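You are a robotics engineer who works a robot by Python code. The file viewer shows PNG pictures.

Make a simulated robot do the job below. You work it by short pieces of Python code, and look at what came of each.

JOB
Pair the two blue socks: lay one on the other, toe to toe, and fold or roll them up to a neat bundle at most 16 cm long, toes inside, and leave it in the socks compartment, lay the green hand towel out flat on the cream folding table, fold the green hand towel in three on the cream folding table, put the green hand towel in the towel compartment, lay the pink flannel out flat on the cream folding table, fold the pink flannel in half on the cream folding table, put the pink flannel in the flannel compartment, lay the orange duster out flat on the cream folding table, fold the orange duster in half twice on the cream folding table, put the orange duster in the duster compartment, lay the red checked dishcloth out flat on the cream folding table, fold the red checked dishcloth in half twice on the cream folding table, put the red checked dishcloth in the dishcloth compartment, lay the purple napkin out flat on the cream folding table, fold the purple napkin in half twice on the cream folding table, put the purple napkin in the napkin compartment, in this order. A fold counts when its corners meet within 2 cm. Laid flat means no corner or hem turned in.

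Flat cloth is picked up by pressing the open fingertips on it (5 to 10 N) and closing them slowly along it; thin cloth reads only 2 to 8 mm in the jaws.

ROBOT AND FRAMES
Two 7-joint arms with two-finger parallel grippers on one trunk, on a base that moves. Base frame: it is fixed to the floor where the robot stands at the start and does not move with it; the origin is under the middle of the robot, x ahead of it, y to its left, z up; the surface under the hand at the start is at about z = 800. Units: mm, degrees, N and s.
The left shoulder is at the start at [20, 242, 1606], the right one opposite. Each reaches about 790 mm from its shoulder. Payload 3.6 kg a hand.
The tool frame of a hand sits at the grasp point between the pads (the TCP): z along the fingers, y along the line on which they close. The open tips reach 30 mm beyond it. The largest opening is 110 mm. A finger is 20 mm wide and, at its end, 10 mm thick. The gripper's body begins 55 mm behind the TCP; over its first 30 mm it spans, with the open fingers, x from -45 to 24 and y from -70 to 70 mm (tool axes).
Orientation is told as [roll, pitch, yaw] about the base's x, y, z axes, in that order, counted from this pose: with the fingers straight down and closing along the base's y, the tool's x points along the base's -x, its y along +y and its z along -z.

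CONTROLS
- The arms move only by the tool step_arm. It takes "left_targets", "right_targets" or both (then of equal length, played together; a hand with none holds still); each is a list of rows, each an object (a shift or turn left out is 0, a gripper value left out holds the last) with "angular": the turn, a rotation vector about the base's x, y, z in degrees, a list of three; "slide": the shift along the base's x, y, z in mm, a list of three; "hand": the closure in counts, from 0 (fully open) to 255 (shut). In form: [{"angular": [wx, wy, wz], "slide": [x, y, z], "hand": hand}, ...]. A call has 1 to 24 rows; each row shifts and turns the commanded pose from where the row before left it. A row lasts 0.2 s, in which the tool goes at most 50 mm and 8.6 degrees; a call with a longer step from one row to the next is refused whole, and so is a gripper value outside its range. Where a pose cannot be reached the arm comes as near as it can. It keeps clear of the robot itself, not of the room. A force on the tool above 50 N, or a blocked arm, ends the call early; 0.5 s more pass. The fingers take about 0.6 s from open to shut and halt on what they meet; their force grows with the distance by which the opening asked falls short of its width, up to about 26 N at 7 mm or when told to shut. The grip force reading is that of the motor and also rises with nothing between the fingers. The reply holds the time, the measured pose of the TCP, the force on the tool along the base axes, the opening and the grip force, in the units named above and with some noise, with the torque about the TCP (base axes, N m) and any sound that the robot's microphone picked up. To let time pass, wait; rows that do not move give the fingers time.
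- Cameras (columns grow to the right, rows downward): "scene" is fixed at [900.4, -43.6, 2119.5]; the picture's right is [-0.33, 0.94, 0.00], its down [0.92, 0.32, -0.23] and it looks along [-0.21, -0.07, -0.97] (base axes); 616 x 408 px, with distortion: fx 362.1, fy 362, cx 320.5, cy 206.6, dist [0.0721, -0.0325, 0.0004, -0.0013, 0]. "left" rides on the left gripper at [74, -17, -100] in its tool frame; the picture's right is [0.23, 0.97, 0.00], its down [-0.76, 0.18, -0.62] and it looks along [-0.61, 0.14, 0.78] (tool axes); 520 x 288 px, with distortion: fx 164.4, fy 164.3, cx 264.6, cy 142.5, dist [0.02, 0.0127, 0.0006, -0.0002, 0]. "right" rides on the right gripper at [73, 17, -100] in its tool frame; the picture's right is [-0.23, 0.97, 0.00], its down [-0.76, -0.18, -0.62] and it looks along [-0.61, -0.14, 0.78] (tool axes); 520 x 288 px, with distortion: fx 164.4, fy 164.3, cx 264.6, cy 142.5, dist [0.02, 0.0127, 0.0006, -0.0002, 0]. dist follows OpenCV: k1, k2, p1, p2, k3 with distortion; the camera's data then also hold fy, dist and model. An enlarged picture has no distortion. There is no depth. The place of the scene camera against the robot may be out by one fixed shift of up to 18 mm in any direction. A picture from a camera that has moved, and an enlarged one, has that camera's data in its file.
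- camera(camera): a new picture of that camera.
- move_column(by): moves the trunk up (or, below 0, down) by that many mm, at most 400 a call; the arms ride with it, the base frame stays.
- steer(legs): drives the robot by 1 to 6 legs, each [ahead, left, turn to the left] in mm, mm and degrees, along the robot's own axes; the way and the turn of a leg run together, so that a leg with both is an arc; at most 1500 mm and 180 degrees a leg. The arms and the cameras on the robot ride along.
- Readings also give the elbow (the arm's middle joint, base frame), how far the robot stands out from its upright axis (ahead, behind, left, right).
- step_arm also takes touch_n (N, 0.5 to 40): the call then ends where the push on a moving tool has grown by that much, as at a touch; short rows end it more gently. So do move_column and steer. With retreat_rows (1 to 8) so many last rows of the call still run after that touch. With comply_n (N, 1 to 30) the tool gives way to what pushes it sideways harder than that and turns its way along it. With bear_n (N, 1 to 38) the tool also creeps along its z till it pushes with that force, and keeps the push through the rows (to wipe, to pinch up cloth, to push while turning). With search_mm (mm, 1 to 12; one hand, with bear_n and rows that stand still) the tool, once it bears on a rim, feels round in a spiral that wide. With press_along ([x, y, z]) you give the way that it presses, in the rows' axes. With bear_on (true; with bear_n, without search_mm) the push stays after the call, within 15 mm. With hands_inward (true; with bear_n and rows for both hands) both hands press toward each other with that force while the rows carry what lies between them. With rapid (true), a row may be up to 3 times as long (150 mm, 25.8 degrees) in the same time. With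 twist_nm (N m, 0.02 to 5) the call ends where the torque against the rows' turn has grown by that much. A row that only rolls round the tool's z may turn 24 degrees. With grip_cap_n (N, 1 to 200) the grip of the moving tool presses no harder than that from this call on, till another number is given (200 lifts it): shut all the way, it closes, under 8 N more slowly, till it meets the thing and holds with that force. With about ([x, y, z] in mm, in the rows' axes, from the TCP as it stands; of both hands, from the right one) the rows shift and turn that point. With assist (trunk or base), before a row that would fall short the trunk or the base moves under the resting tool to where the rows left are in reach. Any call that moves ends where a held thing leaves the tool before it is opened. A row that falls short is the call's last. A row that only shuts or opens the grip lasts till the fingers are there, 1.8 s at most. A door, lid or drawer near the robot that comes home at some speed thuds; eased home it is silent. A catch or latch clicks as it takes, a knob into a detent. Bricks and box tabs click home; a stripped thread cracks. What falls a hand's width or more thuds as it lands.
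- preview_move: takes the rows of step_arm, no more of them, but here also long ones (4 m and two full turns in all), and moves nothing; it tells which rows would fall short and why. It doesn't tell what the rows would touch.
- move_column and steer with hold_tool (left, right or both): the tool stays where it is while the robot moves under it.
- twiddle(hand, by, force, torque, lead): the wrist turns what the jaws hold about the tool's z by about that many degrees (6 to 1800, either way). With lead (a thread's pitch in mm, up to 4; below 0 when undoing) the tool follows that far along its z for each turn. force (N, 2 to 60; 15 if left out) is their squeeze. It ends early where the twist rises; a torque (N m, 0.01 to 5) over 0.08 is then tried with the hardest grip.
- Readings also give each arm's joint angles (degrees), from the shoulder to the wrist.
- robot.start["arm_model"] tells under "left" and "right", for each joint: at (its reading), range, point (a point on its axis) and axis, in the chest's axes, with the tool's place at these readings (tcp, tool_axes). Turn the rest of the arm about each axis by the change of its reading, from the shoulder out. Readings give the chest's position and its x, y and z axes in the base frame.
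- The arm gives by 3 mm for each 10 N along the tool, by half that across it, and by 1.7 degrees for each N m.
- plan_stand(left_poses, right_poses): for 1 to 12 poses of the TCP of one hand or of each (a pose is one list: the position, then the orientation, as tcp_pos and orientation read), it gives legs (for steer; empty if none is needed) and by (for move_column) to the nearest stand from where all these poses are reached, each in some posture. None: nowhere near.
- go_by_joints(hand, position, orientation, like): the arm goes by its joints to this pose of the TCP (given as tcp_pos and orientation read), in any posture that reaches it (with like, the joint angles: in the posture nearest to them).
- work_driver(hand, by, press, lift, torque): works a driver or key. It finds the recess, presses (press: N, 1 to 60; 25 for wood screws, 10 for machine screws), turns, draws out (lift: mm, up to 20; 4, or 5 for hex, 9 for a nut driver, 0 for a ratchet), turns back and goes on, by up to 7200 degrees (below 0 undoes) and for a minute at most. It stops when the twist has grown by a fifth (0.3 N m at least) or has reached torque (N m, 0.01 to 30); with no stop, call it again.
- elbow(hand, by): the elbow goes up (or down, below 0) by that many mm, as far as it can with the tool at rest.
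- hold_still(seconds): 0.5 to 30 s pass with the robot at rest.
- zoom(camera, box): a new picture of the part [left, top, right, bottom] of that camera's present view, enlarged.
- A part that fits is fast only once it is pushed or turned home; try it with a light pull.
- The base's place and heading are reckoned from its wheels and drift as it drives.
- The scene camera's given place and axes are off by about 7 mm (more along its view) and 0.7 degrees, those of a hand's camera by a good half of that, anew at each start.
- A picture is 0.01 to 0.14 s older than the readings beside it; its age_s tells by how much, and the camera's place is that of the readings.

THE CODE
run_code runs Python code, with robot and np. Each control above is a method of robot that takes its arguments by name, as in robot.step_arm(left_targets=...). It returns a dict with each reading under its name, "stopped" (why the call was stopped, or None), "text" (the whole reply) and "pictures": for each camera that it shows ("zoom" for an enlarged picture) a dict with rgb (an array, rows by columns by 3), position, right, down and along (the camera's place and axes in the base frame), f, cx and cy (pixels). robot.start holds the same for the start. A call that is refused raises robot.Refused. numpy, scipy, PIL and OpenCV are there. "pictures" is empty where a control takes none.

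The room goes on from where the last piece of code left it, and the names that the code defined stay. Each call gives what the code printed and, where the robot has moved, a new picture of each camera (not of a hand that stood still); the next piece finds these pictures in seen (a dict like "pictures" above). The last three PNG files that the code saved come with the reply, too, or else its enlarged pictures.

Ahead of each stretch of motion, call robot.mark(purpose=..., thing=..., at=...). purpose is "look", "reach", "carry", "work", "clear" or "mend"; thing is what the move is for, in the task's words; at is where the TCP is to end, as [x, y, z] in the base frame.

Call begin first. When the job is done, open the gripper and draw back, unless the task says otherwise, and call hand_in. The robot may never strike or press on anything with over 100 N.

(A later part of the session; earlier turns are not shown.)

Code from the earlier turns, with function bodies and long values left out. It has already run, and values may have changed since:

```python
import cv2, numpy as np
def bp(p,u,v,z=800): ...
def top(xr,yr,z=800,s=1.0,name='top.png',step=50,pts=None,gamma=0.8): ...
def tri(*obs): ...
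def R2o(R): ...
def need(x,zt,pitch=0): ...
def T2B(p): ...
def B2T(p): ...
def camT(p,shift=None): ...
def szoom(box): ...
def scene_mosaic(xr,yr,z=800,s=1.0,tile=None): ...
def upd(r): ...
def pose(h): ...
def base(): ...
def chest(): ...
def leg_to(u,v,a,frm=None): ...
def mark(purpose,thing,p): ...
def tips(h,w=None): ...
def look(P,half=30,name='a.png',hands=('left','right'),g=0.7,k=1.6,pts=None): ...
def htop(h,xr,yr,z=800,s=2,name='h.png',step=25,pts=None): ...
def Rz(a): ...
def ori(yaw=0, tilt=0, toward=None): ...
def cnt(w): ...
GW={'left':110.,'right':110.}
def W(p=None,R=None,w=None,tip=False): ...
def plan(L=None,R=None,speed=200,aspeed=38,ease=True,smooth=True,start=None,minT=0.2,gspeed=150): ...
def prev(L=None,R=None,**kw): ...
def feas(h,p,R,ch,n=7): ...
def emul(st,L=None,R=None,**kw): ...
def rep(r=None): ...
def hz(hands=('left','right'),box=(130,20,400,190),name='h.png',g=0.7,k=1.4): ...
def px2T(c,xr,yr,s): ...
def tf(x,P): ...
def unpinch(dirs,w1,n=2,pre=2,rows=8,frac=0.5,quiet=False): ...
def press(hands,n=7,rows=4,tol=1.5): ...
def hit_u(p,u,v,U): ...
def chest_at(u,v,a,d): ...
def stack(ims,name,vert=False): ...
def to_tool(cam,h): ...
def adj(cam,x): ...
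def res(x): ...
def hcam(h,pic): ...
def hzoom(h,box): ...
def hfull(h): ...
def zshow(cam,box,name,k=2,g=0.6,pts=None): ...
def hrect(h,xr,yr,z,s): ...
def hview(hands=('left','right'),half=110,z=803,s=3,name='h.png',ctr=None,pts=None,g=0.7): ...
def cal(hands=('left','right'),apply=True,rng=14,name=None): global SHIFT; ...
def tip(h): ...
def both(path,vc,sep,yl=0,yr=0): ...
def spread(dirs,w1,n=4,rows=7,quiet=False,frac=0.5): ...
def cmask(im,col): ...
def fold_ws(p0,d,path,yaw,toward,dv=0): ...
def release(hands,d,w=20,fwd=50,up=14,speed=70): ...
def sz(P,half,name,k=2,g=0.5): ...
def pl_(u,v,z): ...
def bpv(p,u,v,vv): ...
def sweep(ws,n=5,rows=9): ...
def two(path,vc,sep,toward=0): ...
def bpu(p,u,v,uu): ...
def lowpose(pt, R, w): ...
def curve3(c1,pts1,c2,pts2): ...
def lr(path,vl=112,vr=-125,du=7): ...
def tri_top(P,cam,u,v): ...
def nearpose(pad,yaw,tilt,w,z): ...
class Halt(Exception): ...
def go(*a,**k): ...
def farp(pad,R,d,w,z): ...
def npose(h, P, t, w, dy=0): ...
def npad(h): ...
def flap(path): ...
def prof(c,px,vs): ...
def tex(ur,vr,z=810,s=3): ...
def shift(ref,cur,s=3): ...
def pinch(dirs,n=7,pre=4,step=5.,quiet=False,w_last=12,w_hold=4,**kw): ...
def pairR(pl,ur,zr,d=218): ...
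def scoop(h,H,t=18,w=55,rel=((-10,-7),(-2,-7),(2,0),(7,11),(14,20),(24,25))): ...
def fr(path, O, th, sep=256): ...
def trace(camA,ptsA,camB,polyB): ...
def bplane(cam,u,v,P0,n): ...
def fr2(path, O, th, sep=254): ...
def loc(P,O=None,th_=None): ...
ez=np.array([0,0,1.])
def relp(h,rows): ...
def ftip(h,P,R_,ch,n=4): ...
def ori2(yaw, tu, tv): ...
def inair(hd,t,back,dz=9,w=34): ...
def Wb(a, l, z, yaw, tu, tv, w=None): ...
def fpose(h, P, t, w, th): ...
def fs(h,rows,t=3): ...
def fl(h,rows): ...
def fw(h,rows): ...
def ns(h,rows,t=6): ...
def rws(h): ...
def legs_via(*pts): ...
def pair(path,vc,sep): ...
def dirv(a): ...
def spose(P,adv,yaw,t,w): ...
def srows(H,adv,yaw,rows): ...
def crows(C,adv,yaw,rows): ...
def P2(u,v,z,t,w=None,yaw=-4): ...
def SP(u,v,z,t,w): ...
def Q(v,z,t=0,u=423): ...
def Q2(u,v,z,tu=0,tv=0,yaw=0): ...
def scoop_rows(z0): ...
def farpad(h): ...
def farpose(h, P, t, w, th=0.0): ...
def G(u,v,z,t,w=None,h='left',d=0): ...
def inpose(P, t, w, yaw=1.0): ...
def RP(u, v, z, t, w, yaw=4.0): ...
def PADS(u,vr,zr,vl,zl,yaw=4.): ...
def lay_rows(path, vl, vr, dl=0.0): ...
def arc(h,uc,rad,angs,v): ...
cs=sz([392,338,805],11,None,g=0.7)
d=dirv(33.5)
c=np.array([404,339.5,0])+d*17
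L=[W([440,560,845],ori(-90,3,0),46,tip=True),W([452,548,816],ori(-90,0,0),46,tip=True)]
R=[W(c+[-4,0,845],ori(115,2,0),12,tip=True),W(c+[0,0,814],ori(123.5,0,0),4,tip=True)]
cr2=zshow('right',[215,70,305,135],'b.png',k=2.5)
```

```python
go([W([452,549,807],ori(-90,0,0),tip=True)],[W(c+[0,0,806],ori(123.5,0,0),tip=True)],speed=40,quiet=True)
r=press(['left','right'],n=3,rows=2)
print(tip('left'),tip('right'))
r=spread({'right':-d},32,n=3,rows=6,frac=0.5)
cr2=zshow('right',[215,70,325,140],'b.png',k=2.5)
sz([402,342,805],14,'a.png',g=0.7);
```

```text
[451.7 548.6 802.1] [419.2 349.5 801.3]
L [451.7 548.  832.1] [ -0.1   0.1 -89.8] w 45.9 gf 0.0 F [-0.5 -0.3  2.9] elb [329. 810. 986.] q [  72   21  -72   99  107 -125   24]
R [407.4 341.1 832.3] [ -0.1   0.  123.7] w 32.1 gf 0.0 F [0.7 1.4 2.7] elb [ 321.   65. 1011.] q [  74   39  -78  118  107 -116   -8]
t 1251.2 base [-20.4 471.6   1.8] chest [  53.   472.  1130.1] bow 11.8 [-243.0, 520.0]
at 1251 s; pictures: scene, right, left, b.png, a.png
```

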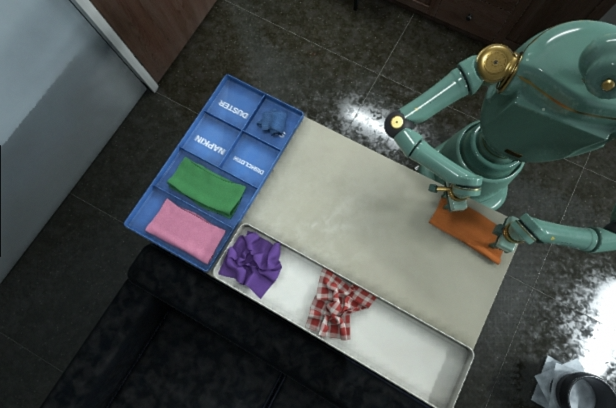

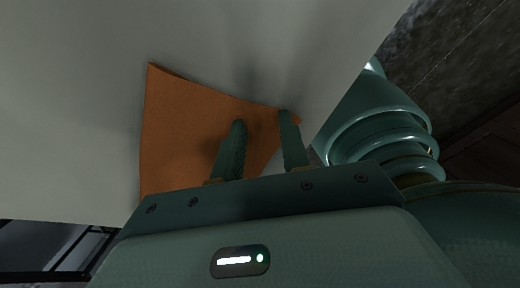

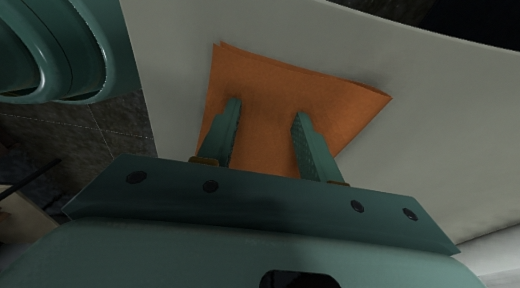

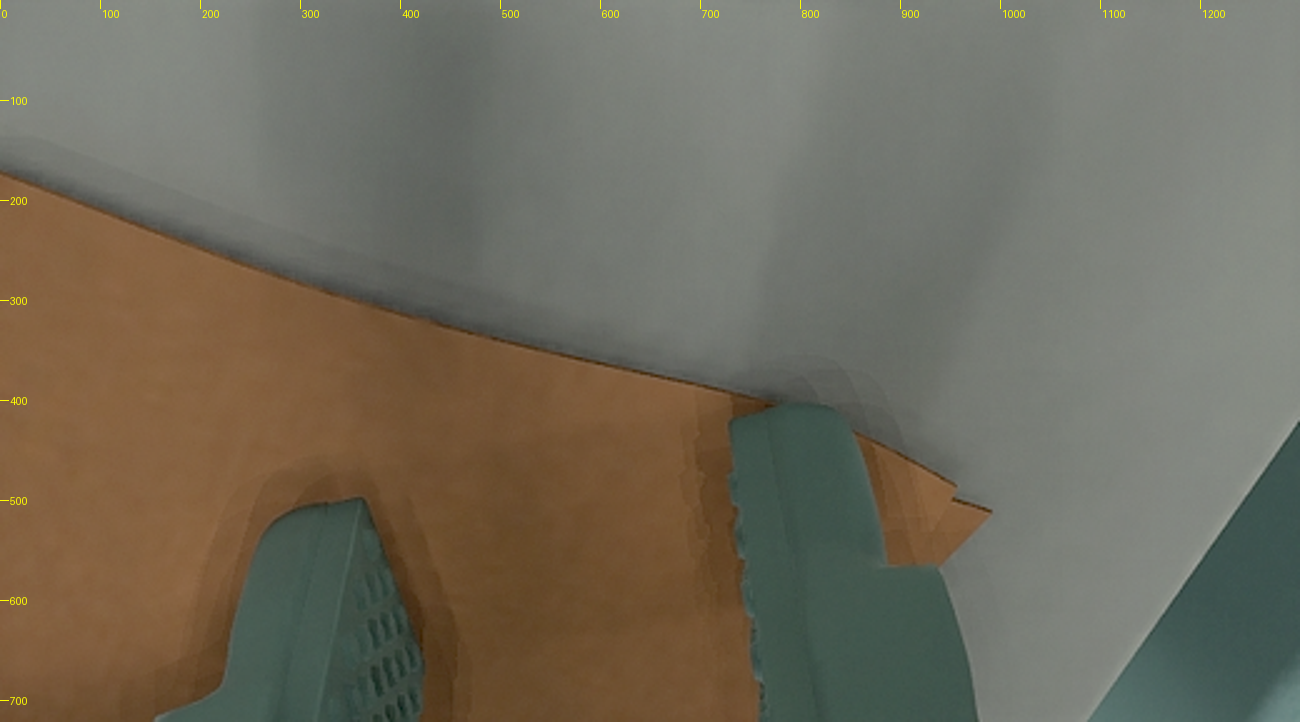

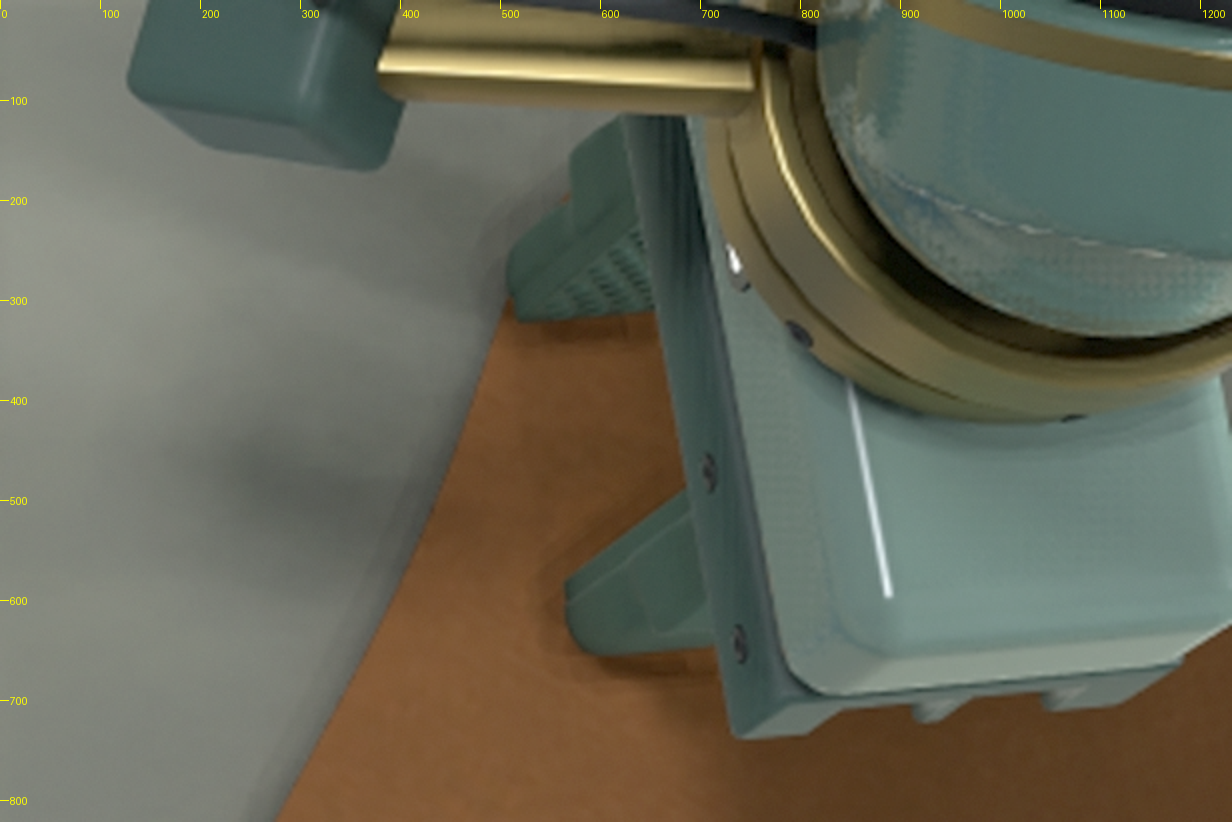

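```python
cl=zshow('left',[180,0,440,145],'c.png',k=2.2)
top((340,600),(280,680),802,2.4,'a.png');
```

```text
at 1251 s; pictures: c.png, a.png
```

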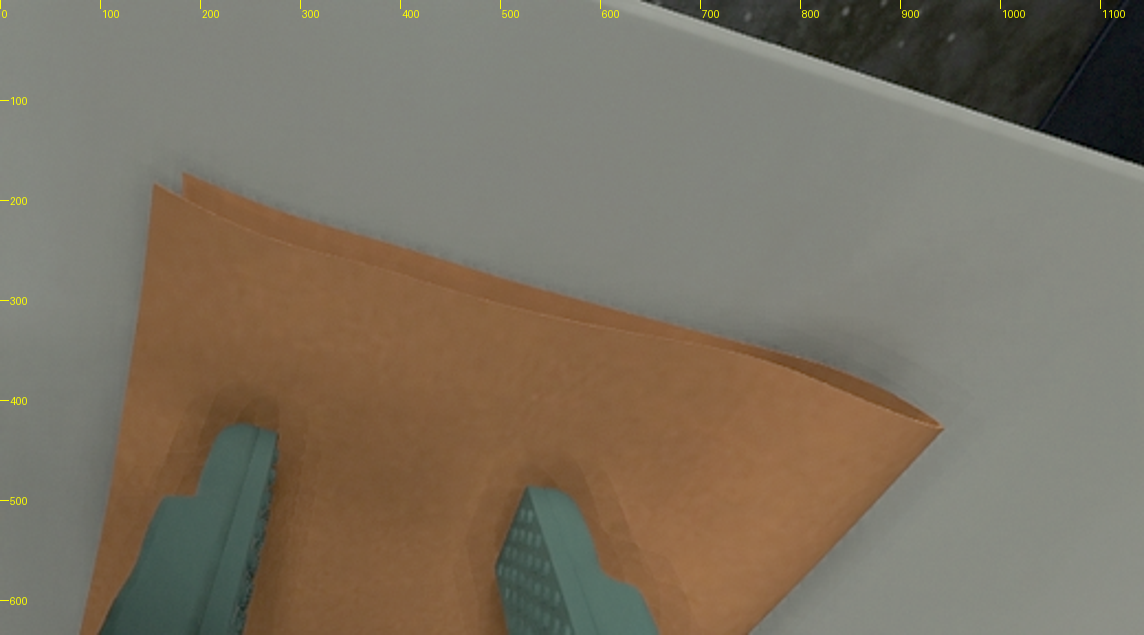

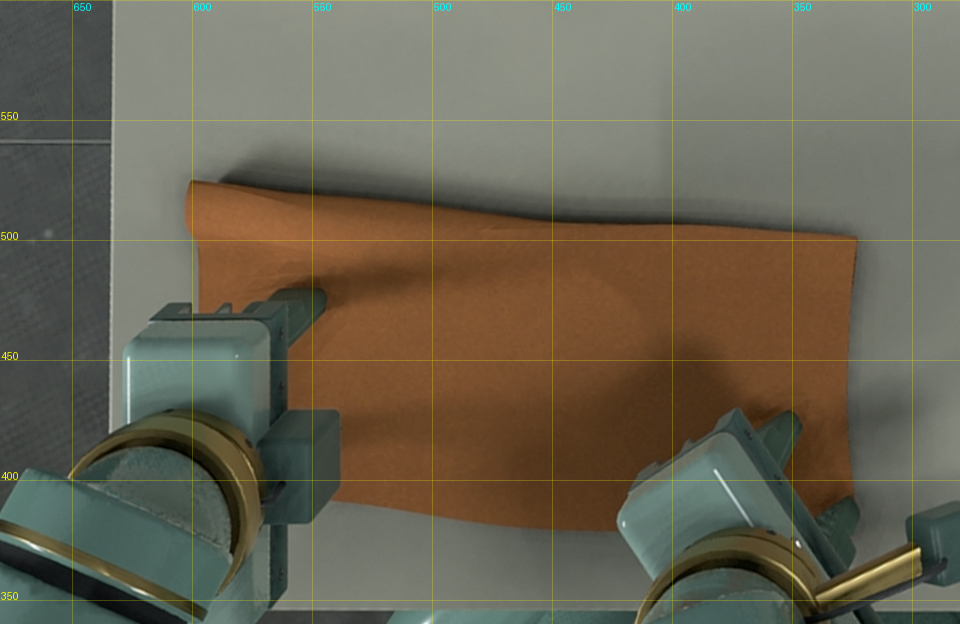

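```python
print([bp(cl,*p,z).round(1) for p,z in (((183,173),803),((153,183),805),((600,305),802),((600,325),805),((943,428),808),((700,15),801),((1100,152),801))])
edge=bp(cl,700,15,801)[1];ev=bp(cl,600,305,802)[1];sh=edge+28-ev;print(sh)
N=6
sl=[float(x) for x in T2B(np.array([-4,sh,0])/N)];sr=[float(x) for x in T2B(np.array([15,sh-2.5,0])/N)]
mark('work','orange duster',pose('left')[0]+[-4,sh,0])
r=upd(robot.step_arm(left_targets=[{'slide':sl}]*N,right_targets=[{'slide':sr}]*N,bear_n=3));rep(r)
cl=zshow('left',[180,0,440,145],'c.png',k=2.2)
top((340,600),(320,720),802,2.4,'a.png');
```

```text
[array([407.1, 597.9, 803. ]), array([403.4, 596. , 805. ]), array([473.5, 594.6, 802. ]), array([473.7, 592.3, 805. ]), array([536.5, 590.5, 808. ]), array([471.9, 631.2, 801. ]), array([535.7, 630.4, 801. ])]
64.58244024485259
L [447.5 612.2 832.2] [ -0.   -0.1 -89.8] w 45.9 gf 0.3 F [-0.6 -2.1  4.4] elb [303. 866. 989.] q [  70   32  -70  106  108 -123   19]
R [421.  402.9 832.4] [  0.1   0.1 123.6] w 32.1 gf 0.1 F [-0.3  0.6  1.4] elb [ 349.  121. 1010.] q [  77   27  -81  109  108 -116   -4]
t 1252.8 base [-20.4 471.6   1.8] chest [  53.   472.2 1130.2] bow 11.8 [-243.0, 520.0]
at 1253 s; pictures: scene, right, left, c.png, a.png
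```

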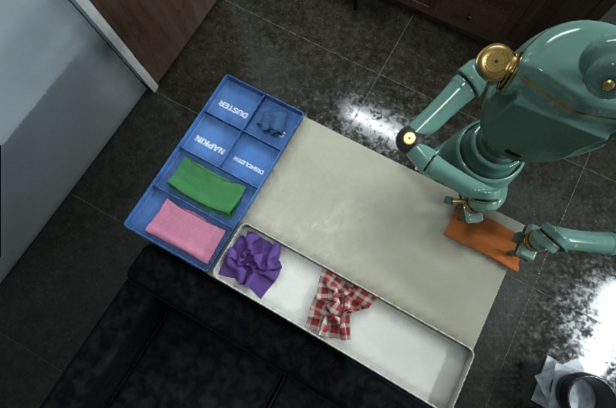

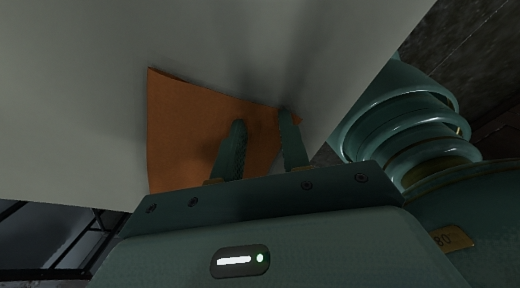

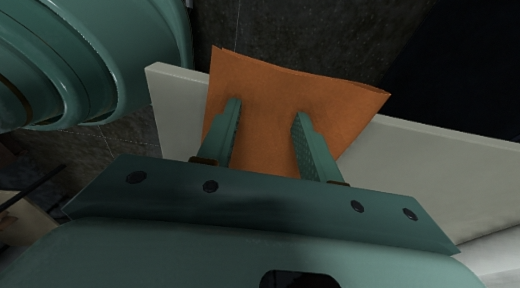

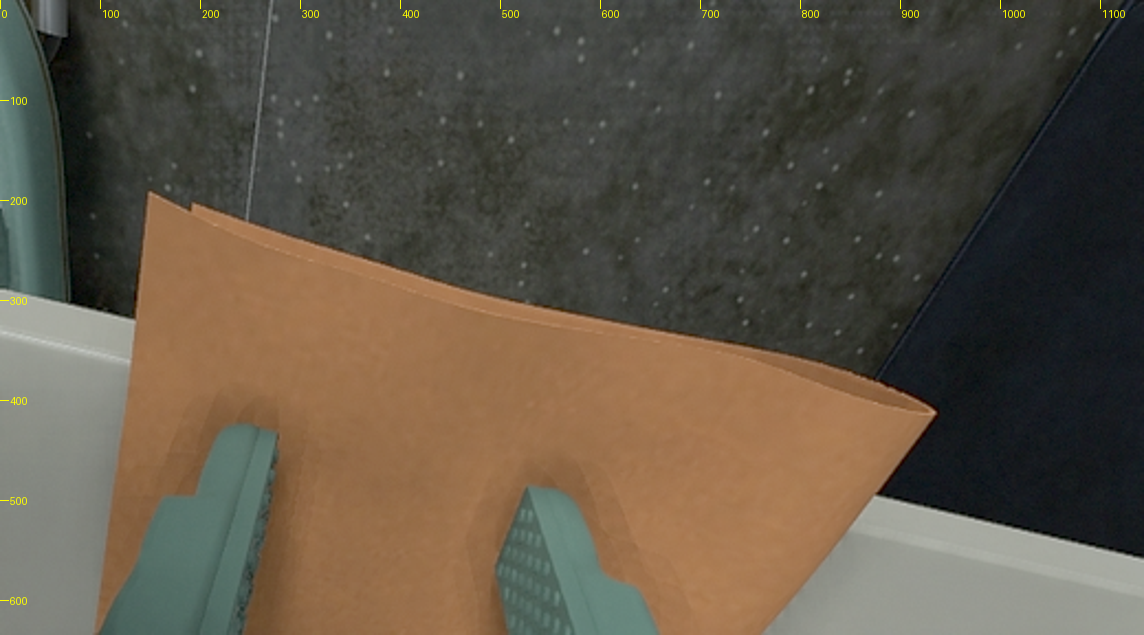

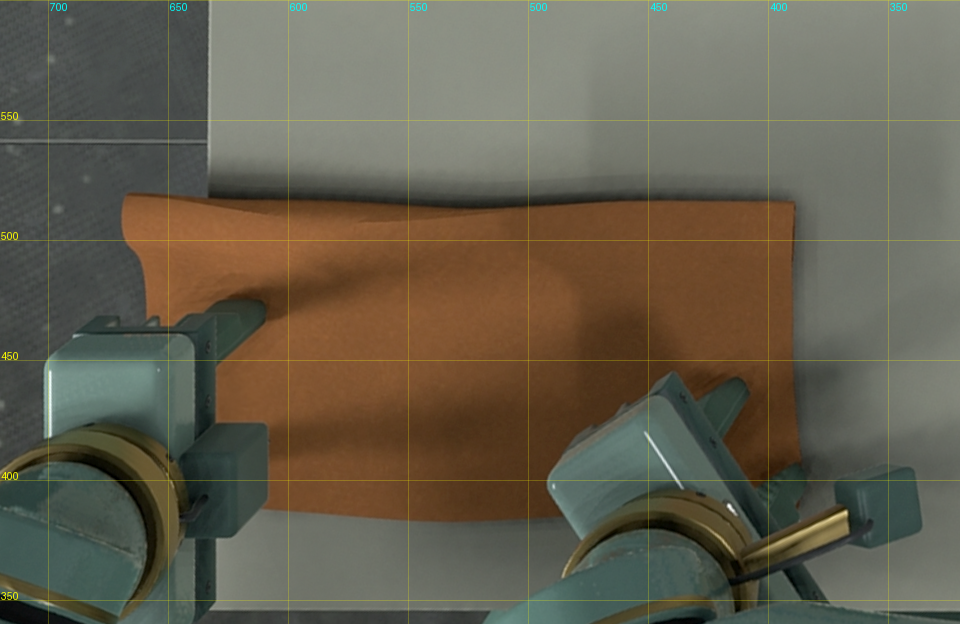

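```python
pl=tip('left');pr=tip('right')
L=[W(pl+[0,0,14],ori(-90,0,0),46,tip=True),W([445,640,850],ori(-45,12,-90),50,tip=True),P2(442,668,858,35,50,yaw=0)]
R=[W(pr+[0,0,14],ori(123.5,0,0),32,tip=True),W([420,370,860],ori(105,5,0),36,tip=True),W([420,290,900],ori(90,10,0),40,tip=True)]
print(prev(L,R)[1][:300])
def LP(P,t,w,yaw=0.):
    # lower (left) pad edge at P, fingers lean to the right by t
    b=dirv(yaw+90)*np.cos(np.radians(t))-ez*np.sin(np.radians(t))
    return W(np.array(P,float)-b*w/2,ori(yaw,t,yaw-90),w,tip=True)
for st in [(-135,330,0,480),(-100,340,0,480),(-80,360,0,480),(-110,300,0,480)]:
    print(st,emul(st,[P2(442,668,858,35,50,yaw=0),LP([442,668,785],50,50),LP([442,636,780],50,50),P2(442,634,810,45,0,0),P2(442,590,860,25,0,0),P2(442,525,900,0,0,0),P2(442,460,860,-18,0,0),P2(442,408,820,-28,0,0)]))
```

```text
every row is in reach
(-135, 330, 0, 480) ok
(-100, 340, 0, 480) ok
(-80, 360, 0, 480) ok
(-110, 300, 0, 480) ok
at 1253 s; pictures: scene
```

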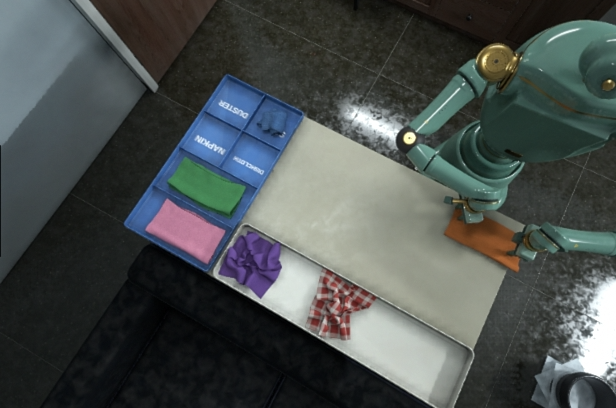

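```python
st=(-150,330,0,480)
print(emul(st,[P2(442,668,858,35,50,yaw=0),LP([442,668,785],50,50),LP([442,636,780],50,50),P2(442,634,810,45,0,0),P2(442,590,860,25,0,0),P2(442,525,900,0,0,0),P2(442,460,860,-18,0,0),P2(442,408,820,-28,0,0)]))
print(emul(st,[G(440,450,830,0),G(380,450,830,0),G(320,435,830,35,50),G(320,435,798,52,50),G(345,435,810,50,0),G(345,435,930,20,0)]))
mark('reach','orange duster',[442,685,883])
go(L,R,speed=150,quiet=True)
r=upd(robot.steer(legs=[leg_to(-150,330,0,frm=base())],hold_tool='left'));rep(r)
top((340,600),(320,720),802,2.4,'a.png');
```

```text
ok
ok
L [444.2 687.6 882.9] [-35.2  -0.1  -0.2] w 49.9 gf 0.0 F [-0.5  0.6  0.1] elb [ 156.  791. 1037.] q [  74   48  -54   58  137 -110   39]
R [281.9 136.5 928.8] [-10.1  -0.3  88.1] w 40.1 gf 0.1 F [-0.6  0.1  0.2] elb [ 156. -136. 1087.] q [  90   51  -79  130  114 -115   27]
t 1260.6 base [-149.1  329.    -0.2] chest [ -74.4  329.2 1129.7] bow 11.8 [-242.0, 521.0]
at 1261 s; pictures: scene, right, left, a.png
```

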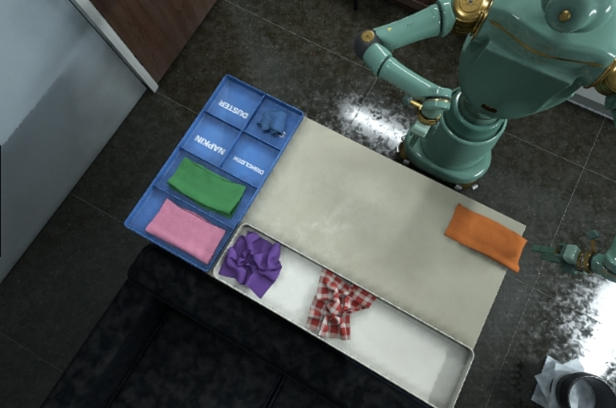

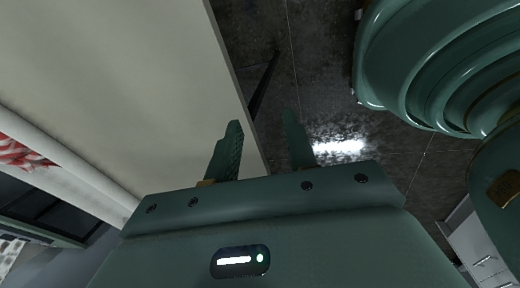

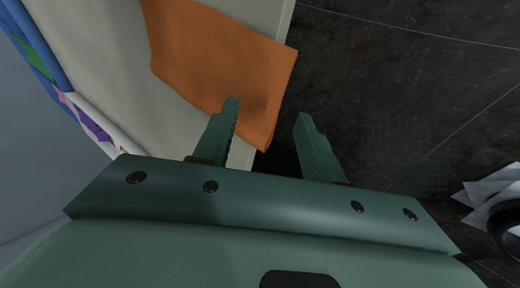

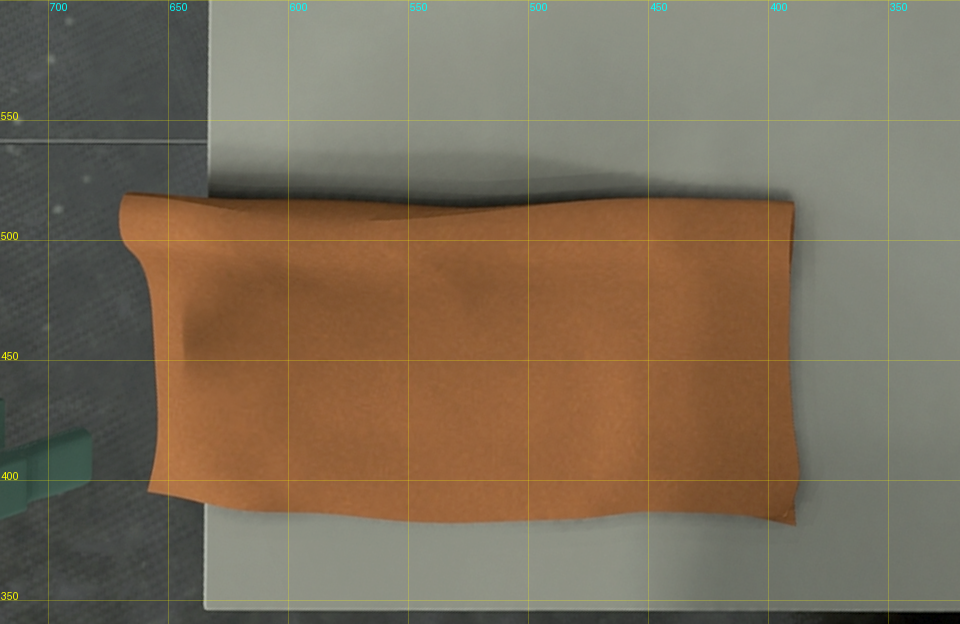

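```python
cl=zshow('left',[200,20,400,180],'c.png',k=2.5)
cs=sz([450,650,800],22,'a.png',g=0.7)
sz([388,395,805],11,'b.png',g=0.7);
```

```text
at 1261 s; pictures: c.png, a.png, b.png
```

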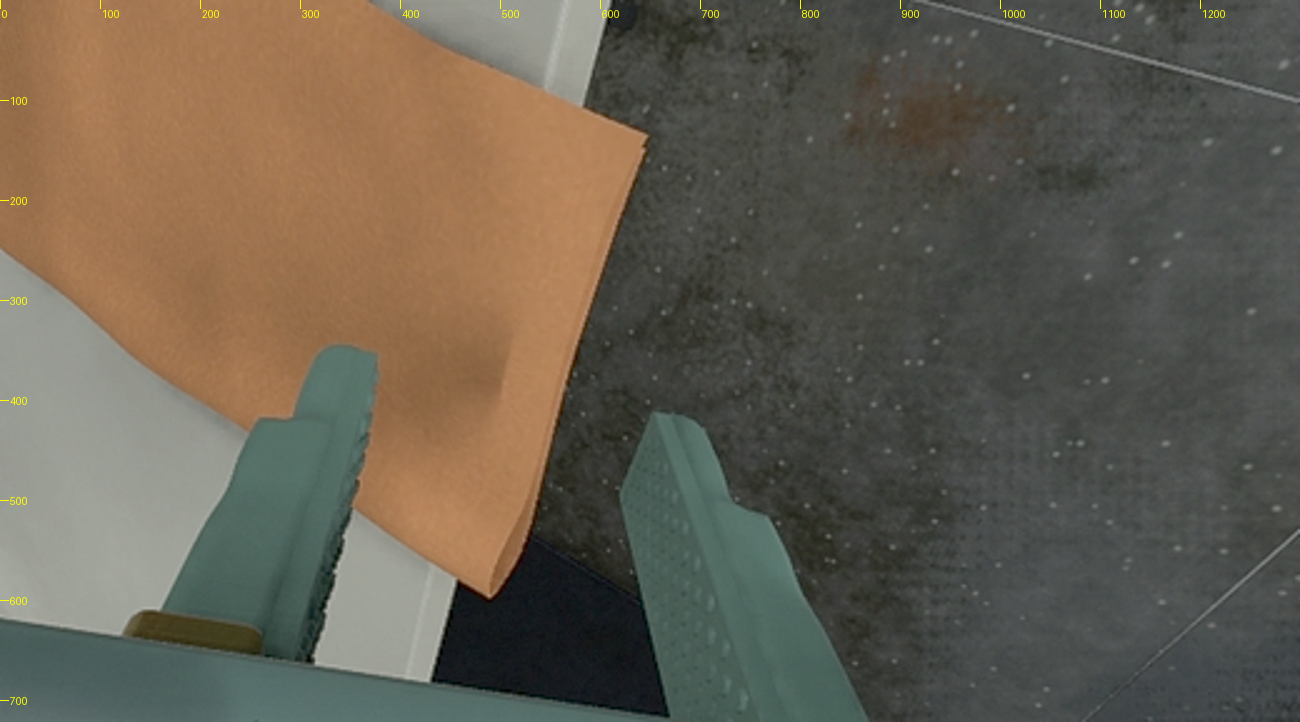

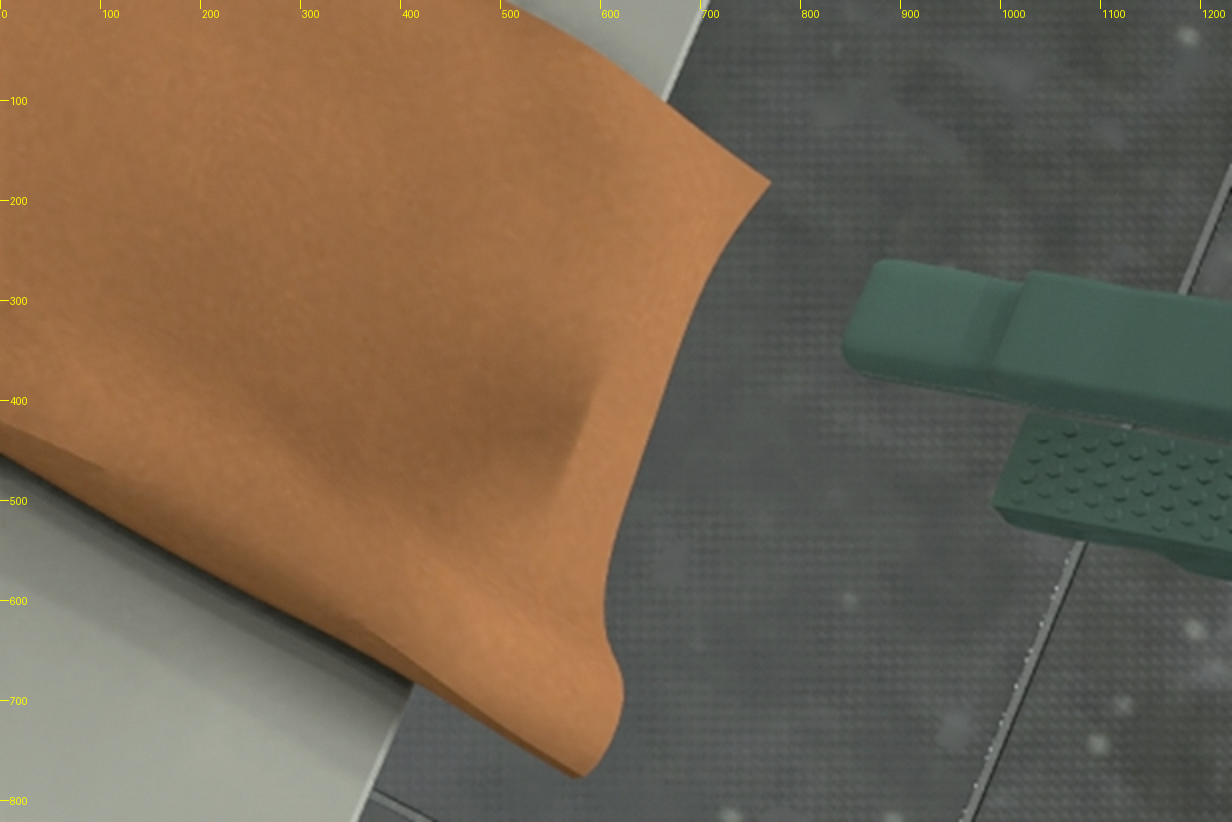

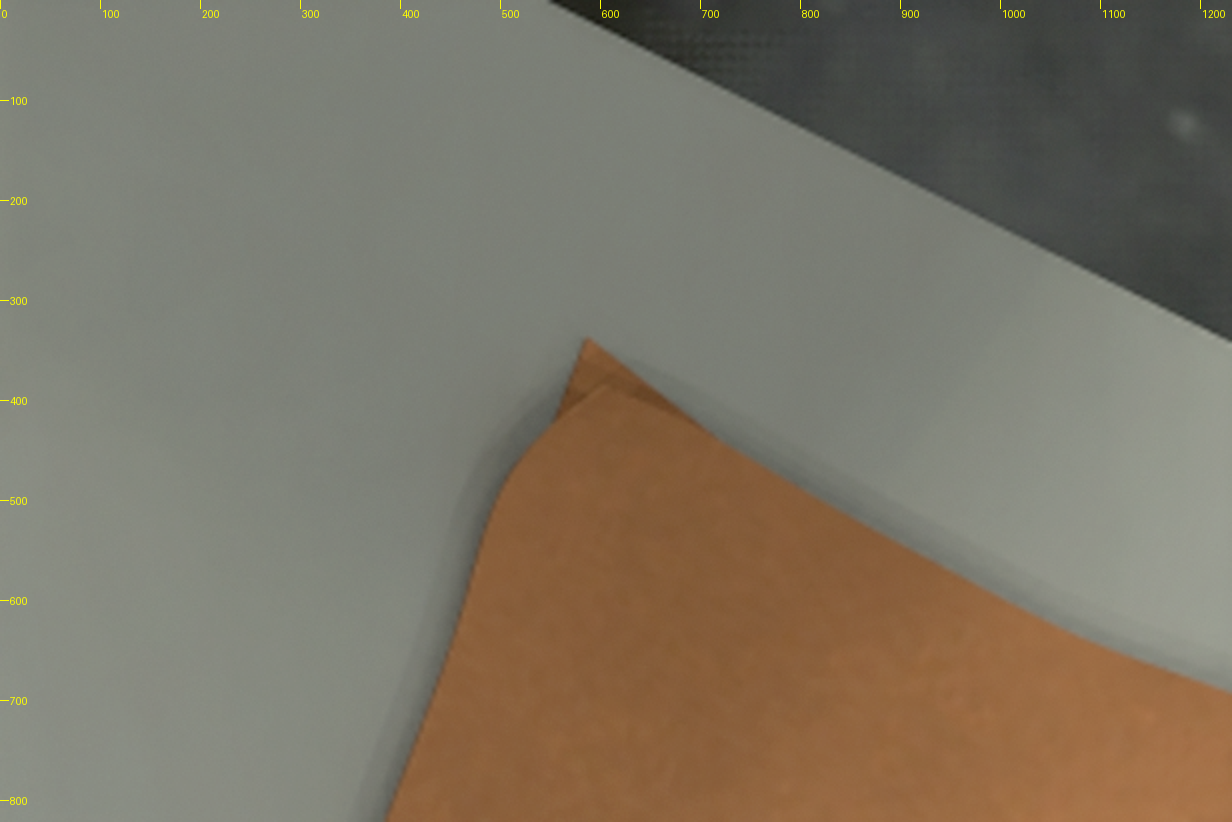

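```python
print([bp(cl,*p,801).round(1) for p in ((546,90),(568,2),(408,678))])
for z in (795,785,778): print(z,bp(cl,583,105,z).round(1),bp(cl,432,682,z).round(1))
print('corner',tri((cl,648,134),(cs,771,182)),'spine',tri((cl,490,597),(cs,583,777)))
print([bp(cl,590,300,z).round(1) for z in (785,793,801)],[bp(cl,648,134,z).round(1) for z in (793,801,809)])
print(tips('left').mean(1))
```

```text
[array([394.7, 628.6, 801. ]), array([378.2, 628.9, 801. ]), array([594.7, 628.4, 801. ])]
795 [395.7 635.5 795. ] [595.6 635.8 795. ]
785 [397.  630.3 785. ] [608.1 630.7 785. ]
778 [397.8 626.6 778. ] [616.9 627.1 778. ]
corner (array([396. , 657.4, 804.7]), array([0.6, 0.6])) spine (array([522.3, 660.2, 816.3]), array([2.4, 2.4]))
[array([438.8, 647.2, 785. ]), array([436. , 650.7, 793. ]), array([433.2, 654.1, 801. ])] [array([397. , 652.1, 793. ]), array([396. , 655.5, 801. ]), array([395. , 658.8, 809. ])]
[[444.1 645.8 875.6]
 [444.3 694.8 841.1]]
at 1261 s; pictures: none, as the robot has not moved
```

```python
U2=437
L=[LP([U2,680,805],48,54),LP([U2,664,781],50,54),LP([U2,637,778],50,54)]
print(prev(L,None)[1][:200])
mark('reach','orange duster',L[-1][0])
go(L,None,speed=90)
print(tips('left')[:,:2].mean(1))
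cl=zshow('left',[180,30,380,160],'c.png',k=2.5)
cs=sz([440,645,800],20,'a.png',g=0.7)
```

```text
every row is in reach
L [437.4 643.1 816.8] [-49.8   0.2   0. ] w 53.9 gf 0.1 F [ 0.1 -0.4 -0.5] elb [156. 761. 989.] q [  64   42  -48   50  142 -103   27]
R [282.4 136.1 928.4] [-10.1  -0.3  88.1] w 40.1 gf 0.0 F [-0.1 -0.3  0. ] elb [ 156. -136. 1087.] q [  90   51  -79  130  114 -115   27]
t 1262.4 base [-149.   329.    -0.2] chest [ -73.9  330.2 1129.1] bow 11.8 [-242.0, 521.0]
[[437.4 602.8 818. ]
 [437.3 637.6 776.9]]
at 1262 s; pictures: scene, left, c.png, a.png
```

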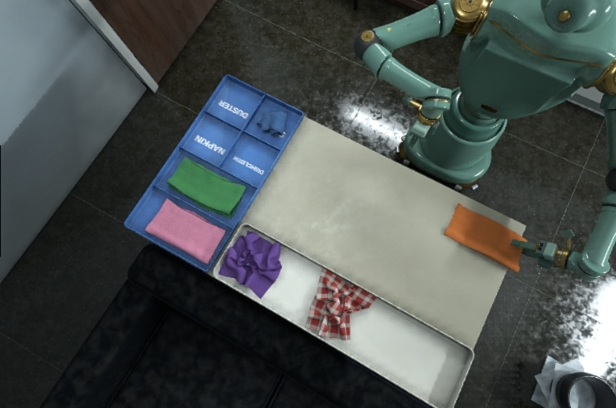

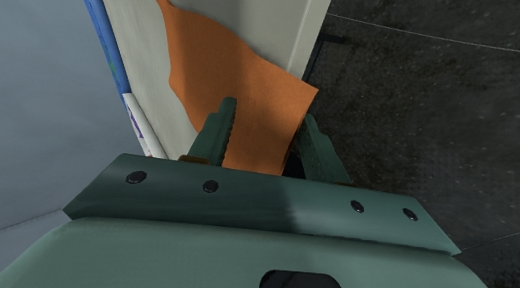

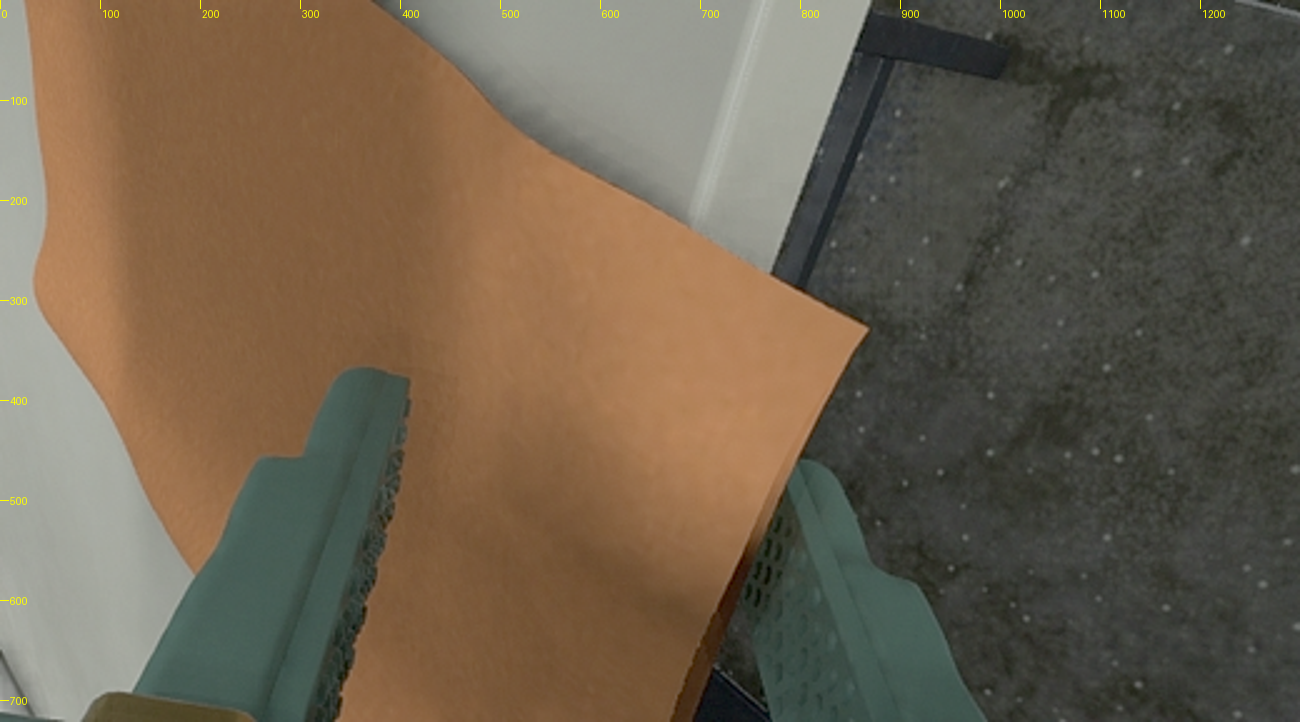

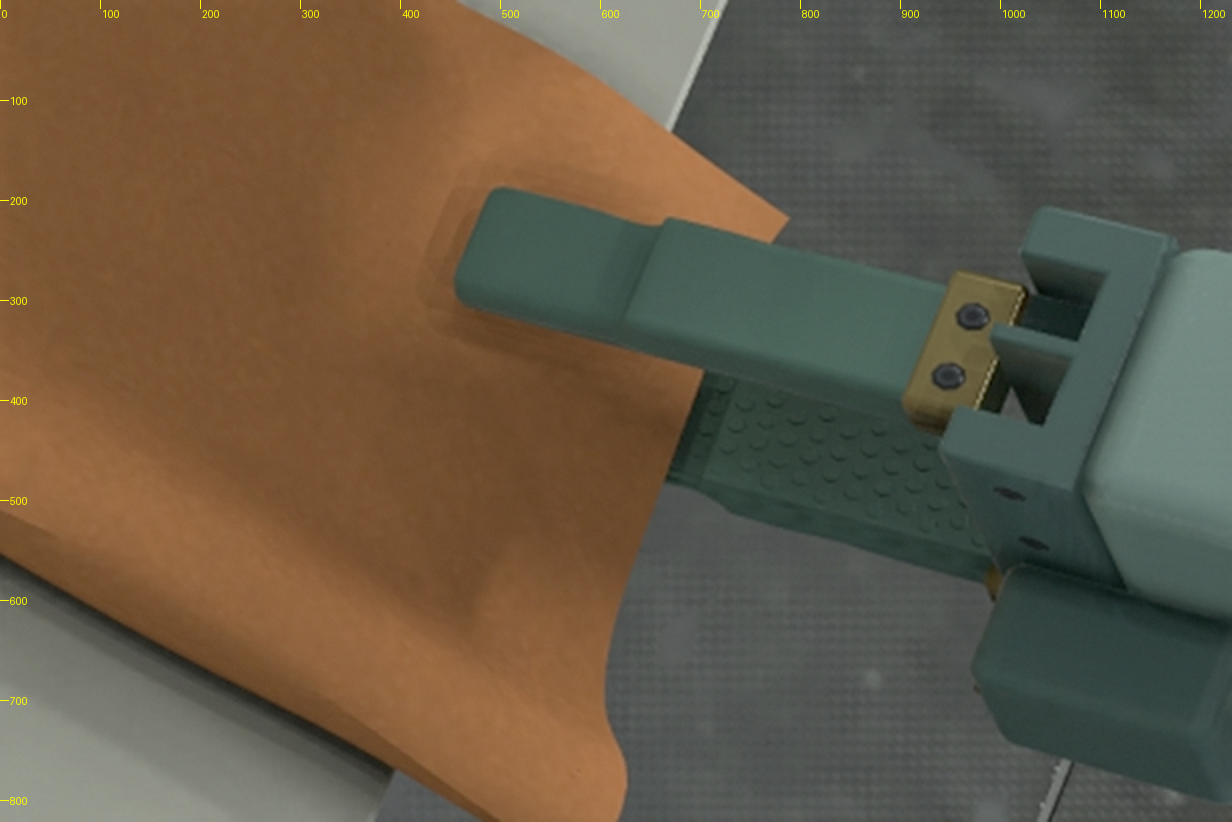

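```python
L=[LP([U2,636,790],50,42),LP([U2,634.5,801],50,24),LP([U2,633.5,805],50,9)]
mark('work','orange duster',L[-1][0])
go(L,None,speed=50,quiet=True)
s=[float(x) for x in T2B(np.array([0,0.64,-0.77])*2.5)]
r=upd(robot.step_arm(left_targets=[{'hand':255,'slide':s},{'hand':255},{'hand':255}]));GW['left']=0;rep(r)
print(tip('left'))
cl=zshow('left',[180,30,380,160],'c.png',k=2.5)
cs=sz([440,645,800],20,'a.png',g=0.7)
```

```text
L [437.  654.4 827.1] [-50.1   0.1   0.1] w 3.3 gf 9.2 F [-0.7 -0.7  2.7] elb [153. 765. 995.] q [  65   43  -48   49  144 -106   28]
R [282.6 135.8 928.9] [-10.1  -0.3  88.1] w 40.1 gf 0.1 F [-0.7  0.3  0. ] elb [ 156. -136. 1087.] q [  90   51  -79  130  114 -115   27]
t 1264.3 base [-149.   329.    -0.2] chest [ -74.2  330.  1129.1] bow 11.8 [-242.0, 521.0]
[437.  631.3 807.9]
at 1264 s; pictures: scene, left, c.png, a.png
```

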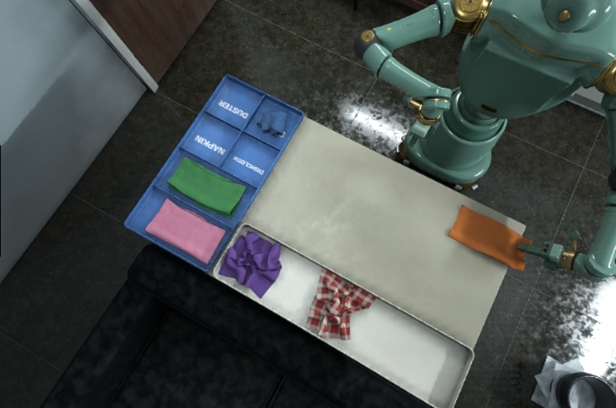

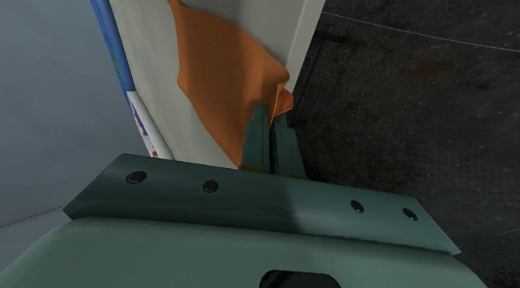

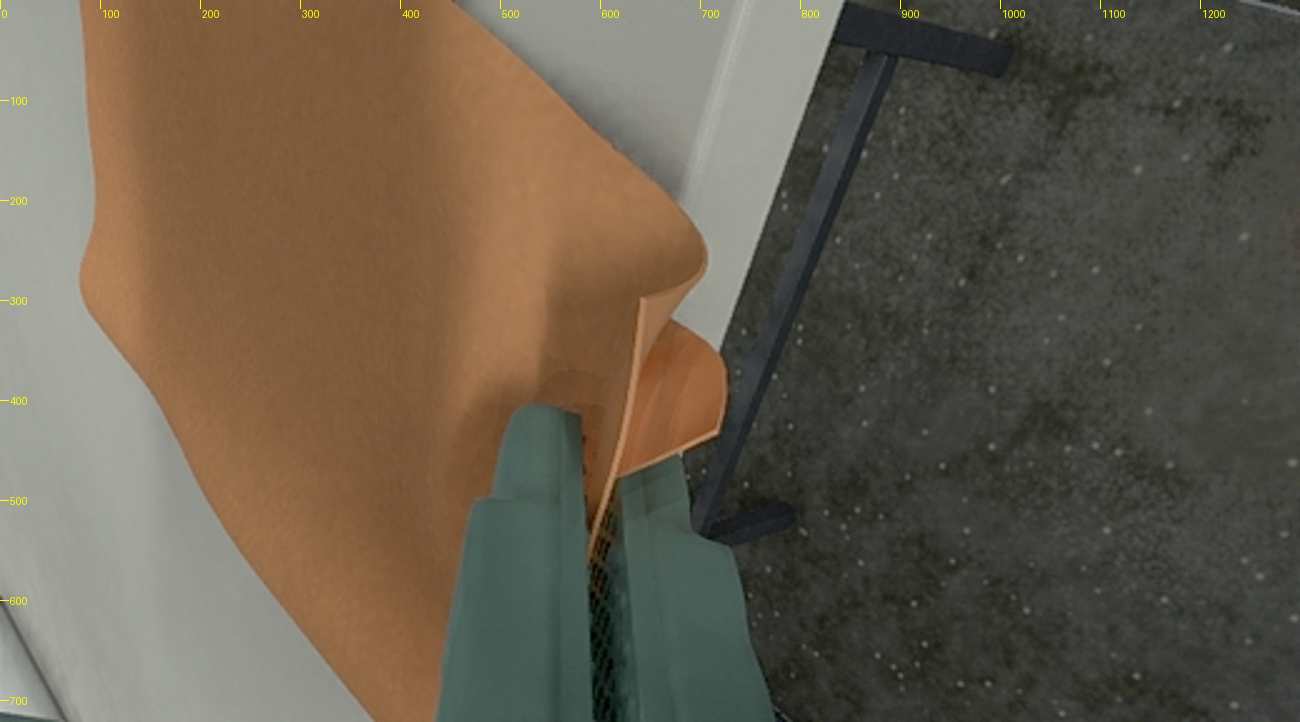

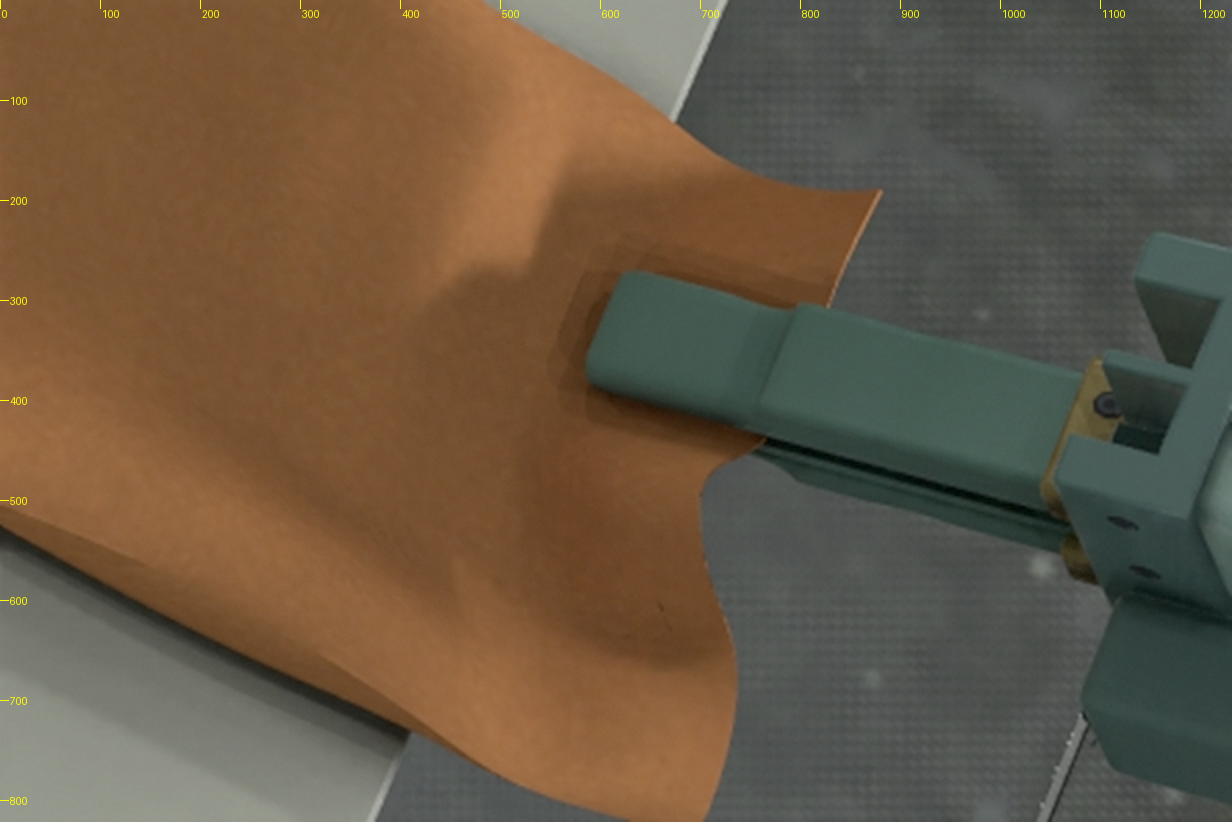

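```python
cl2=zshow('left',[250,70,310,135],'c.png',k=2.6)
top((340,600),(320,720),802,2.4,'a.png');
```

```text
at 1264 s; pictures: c.png, a.png
```

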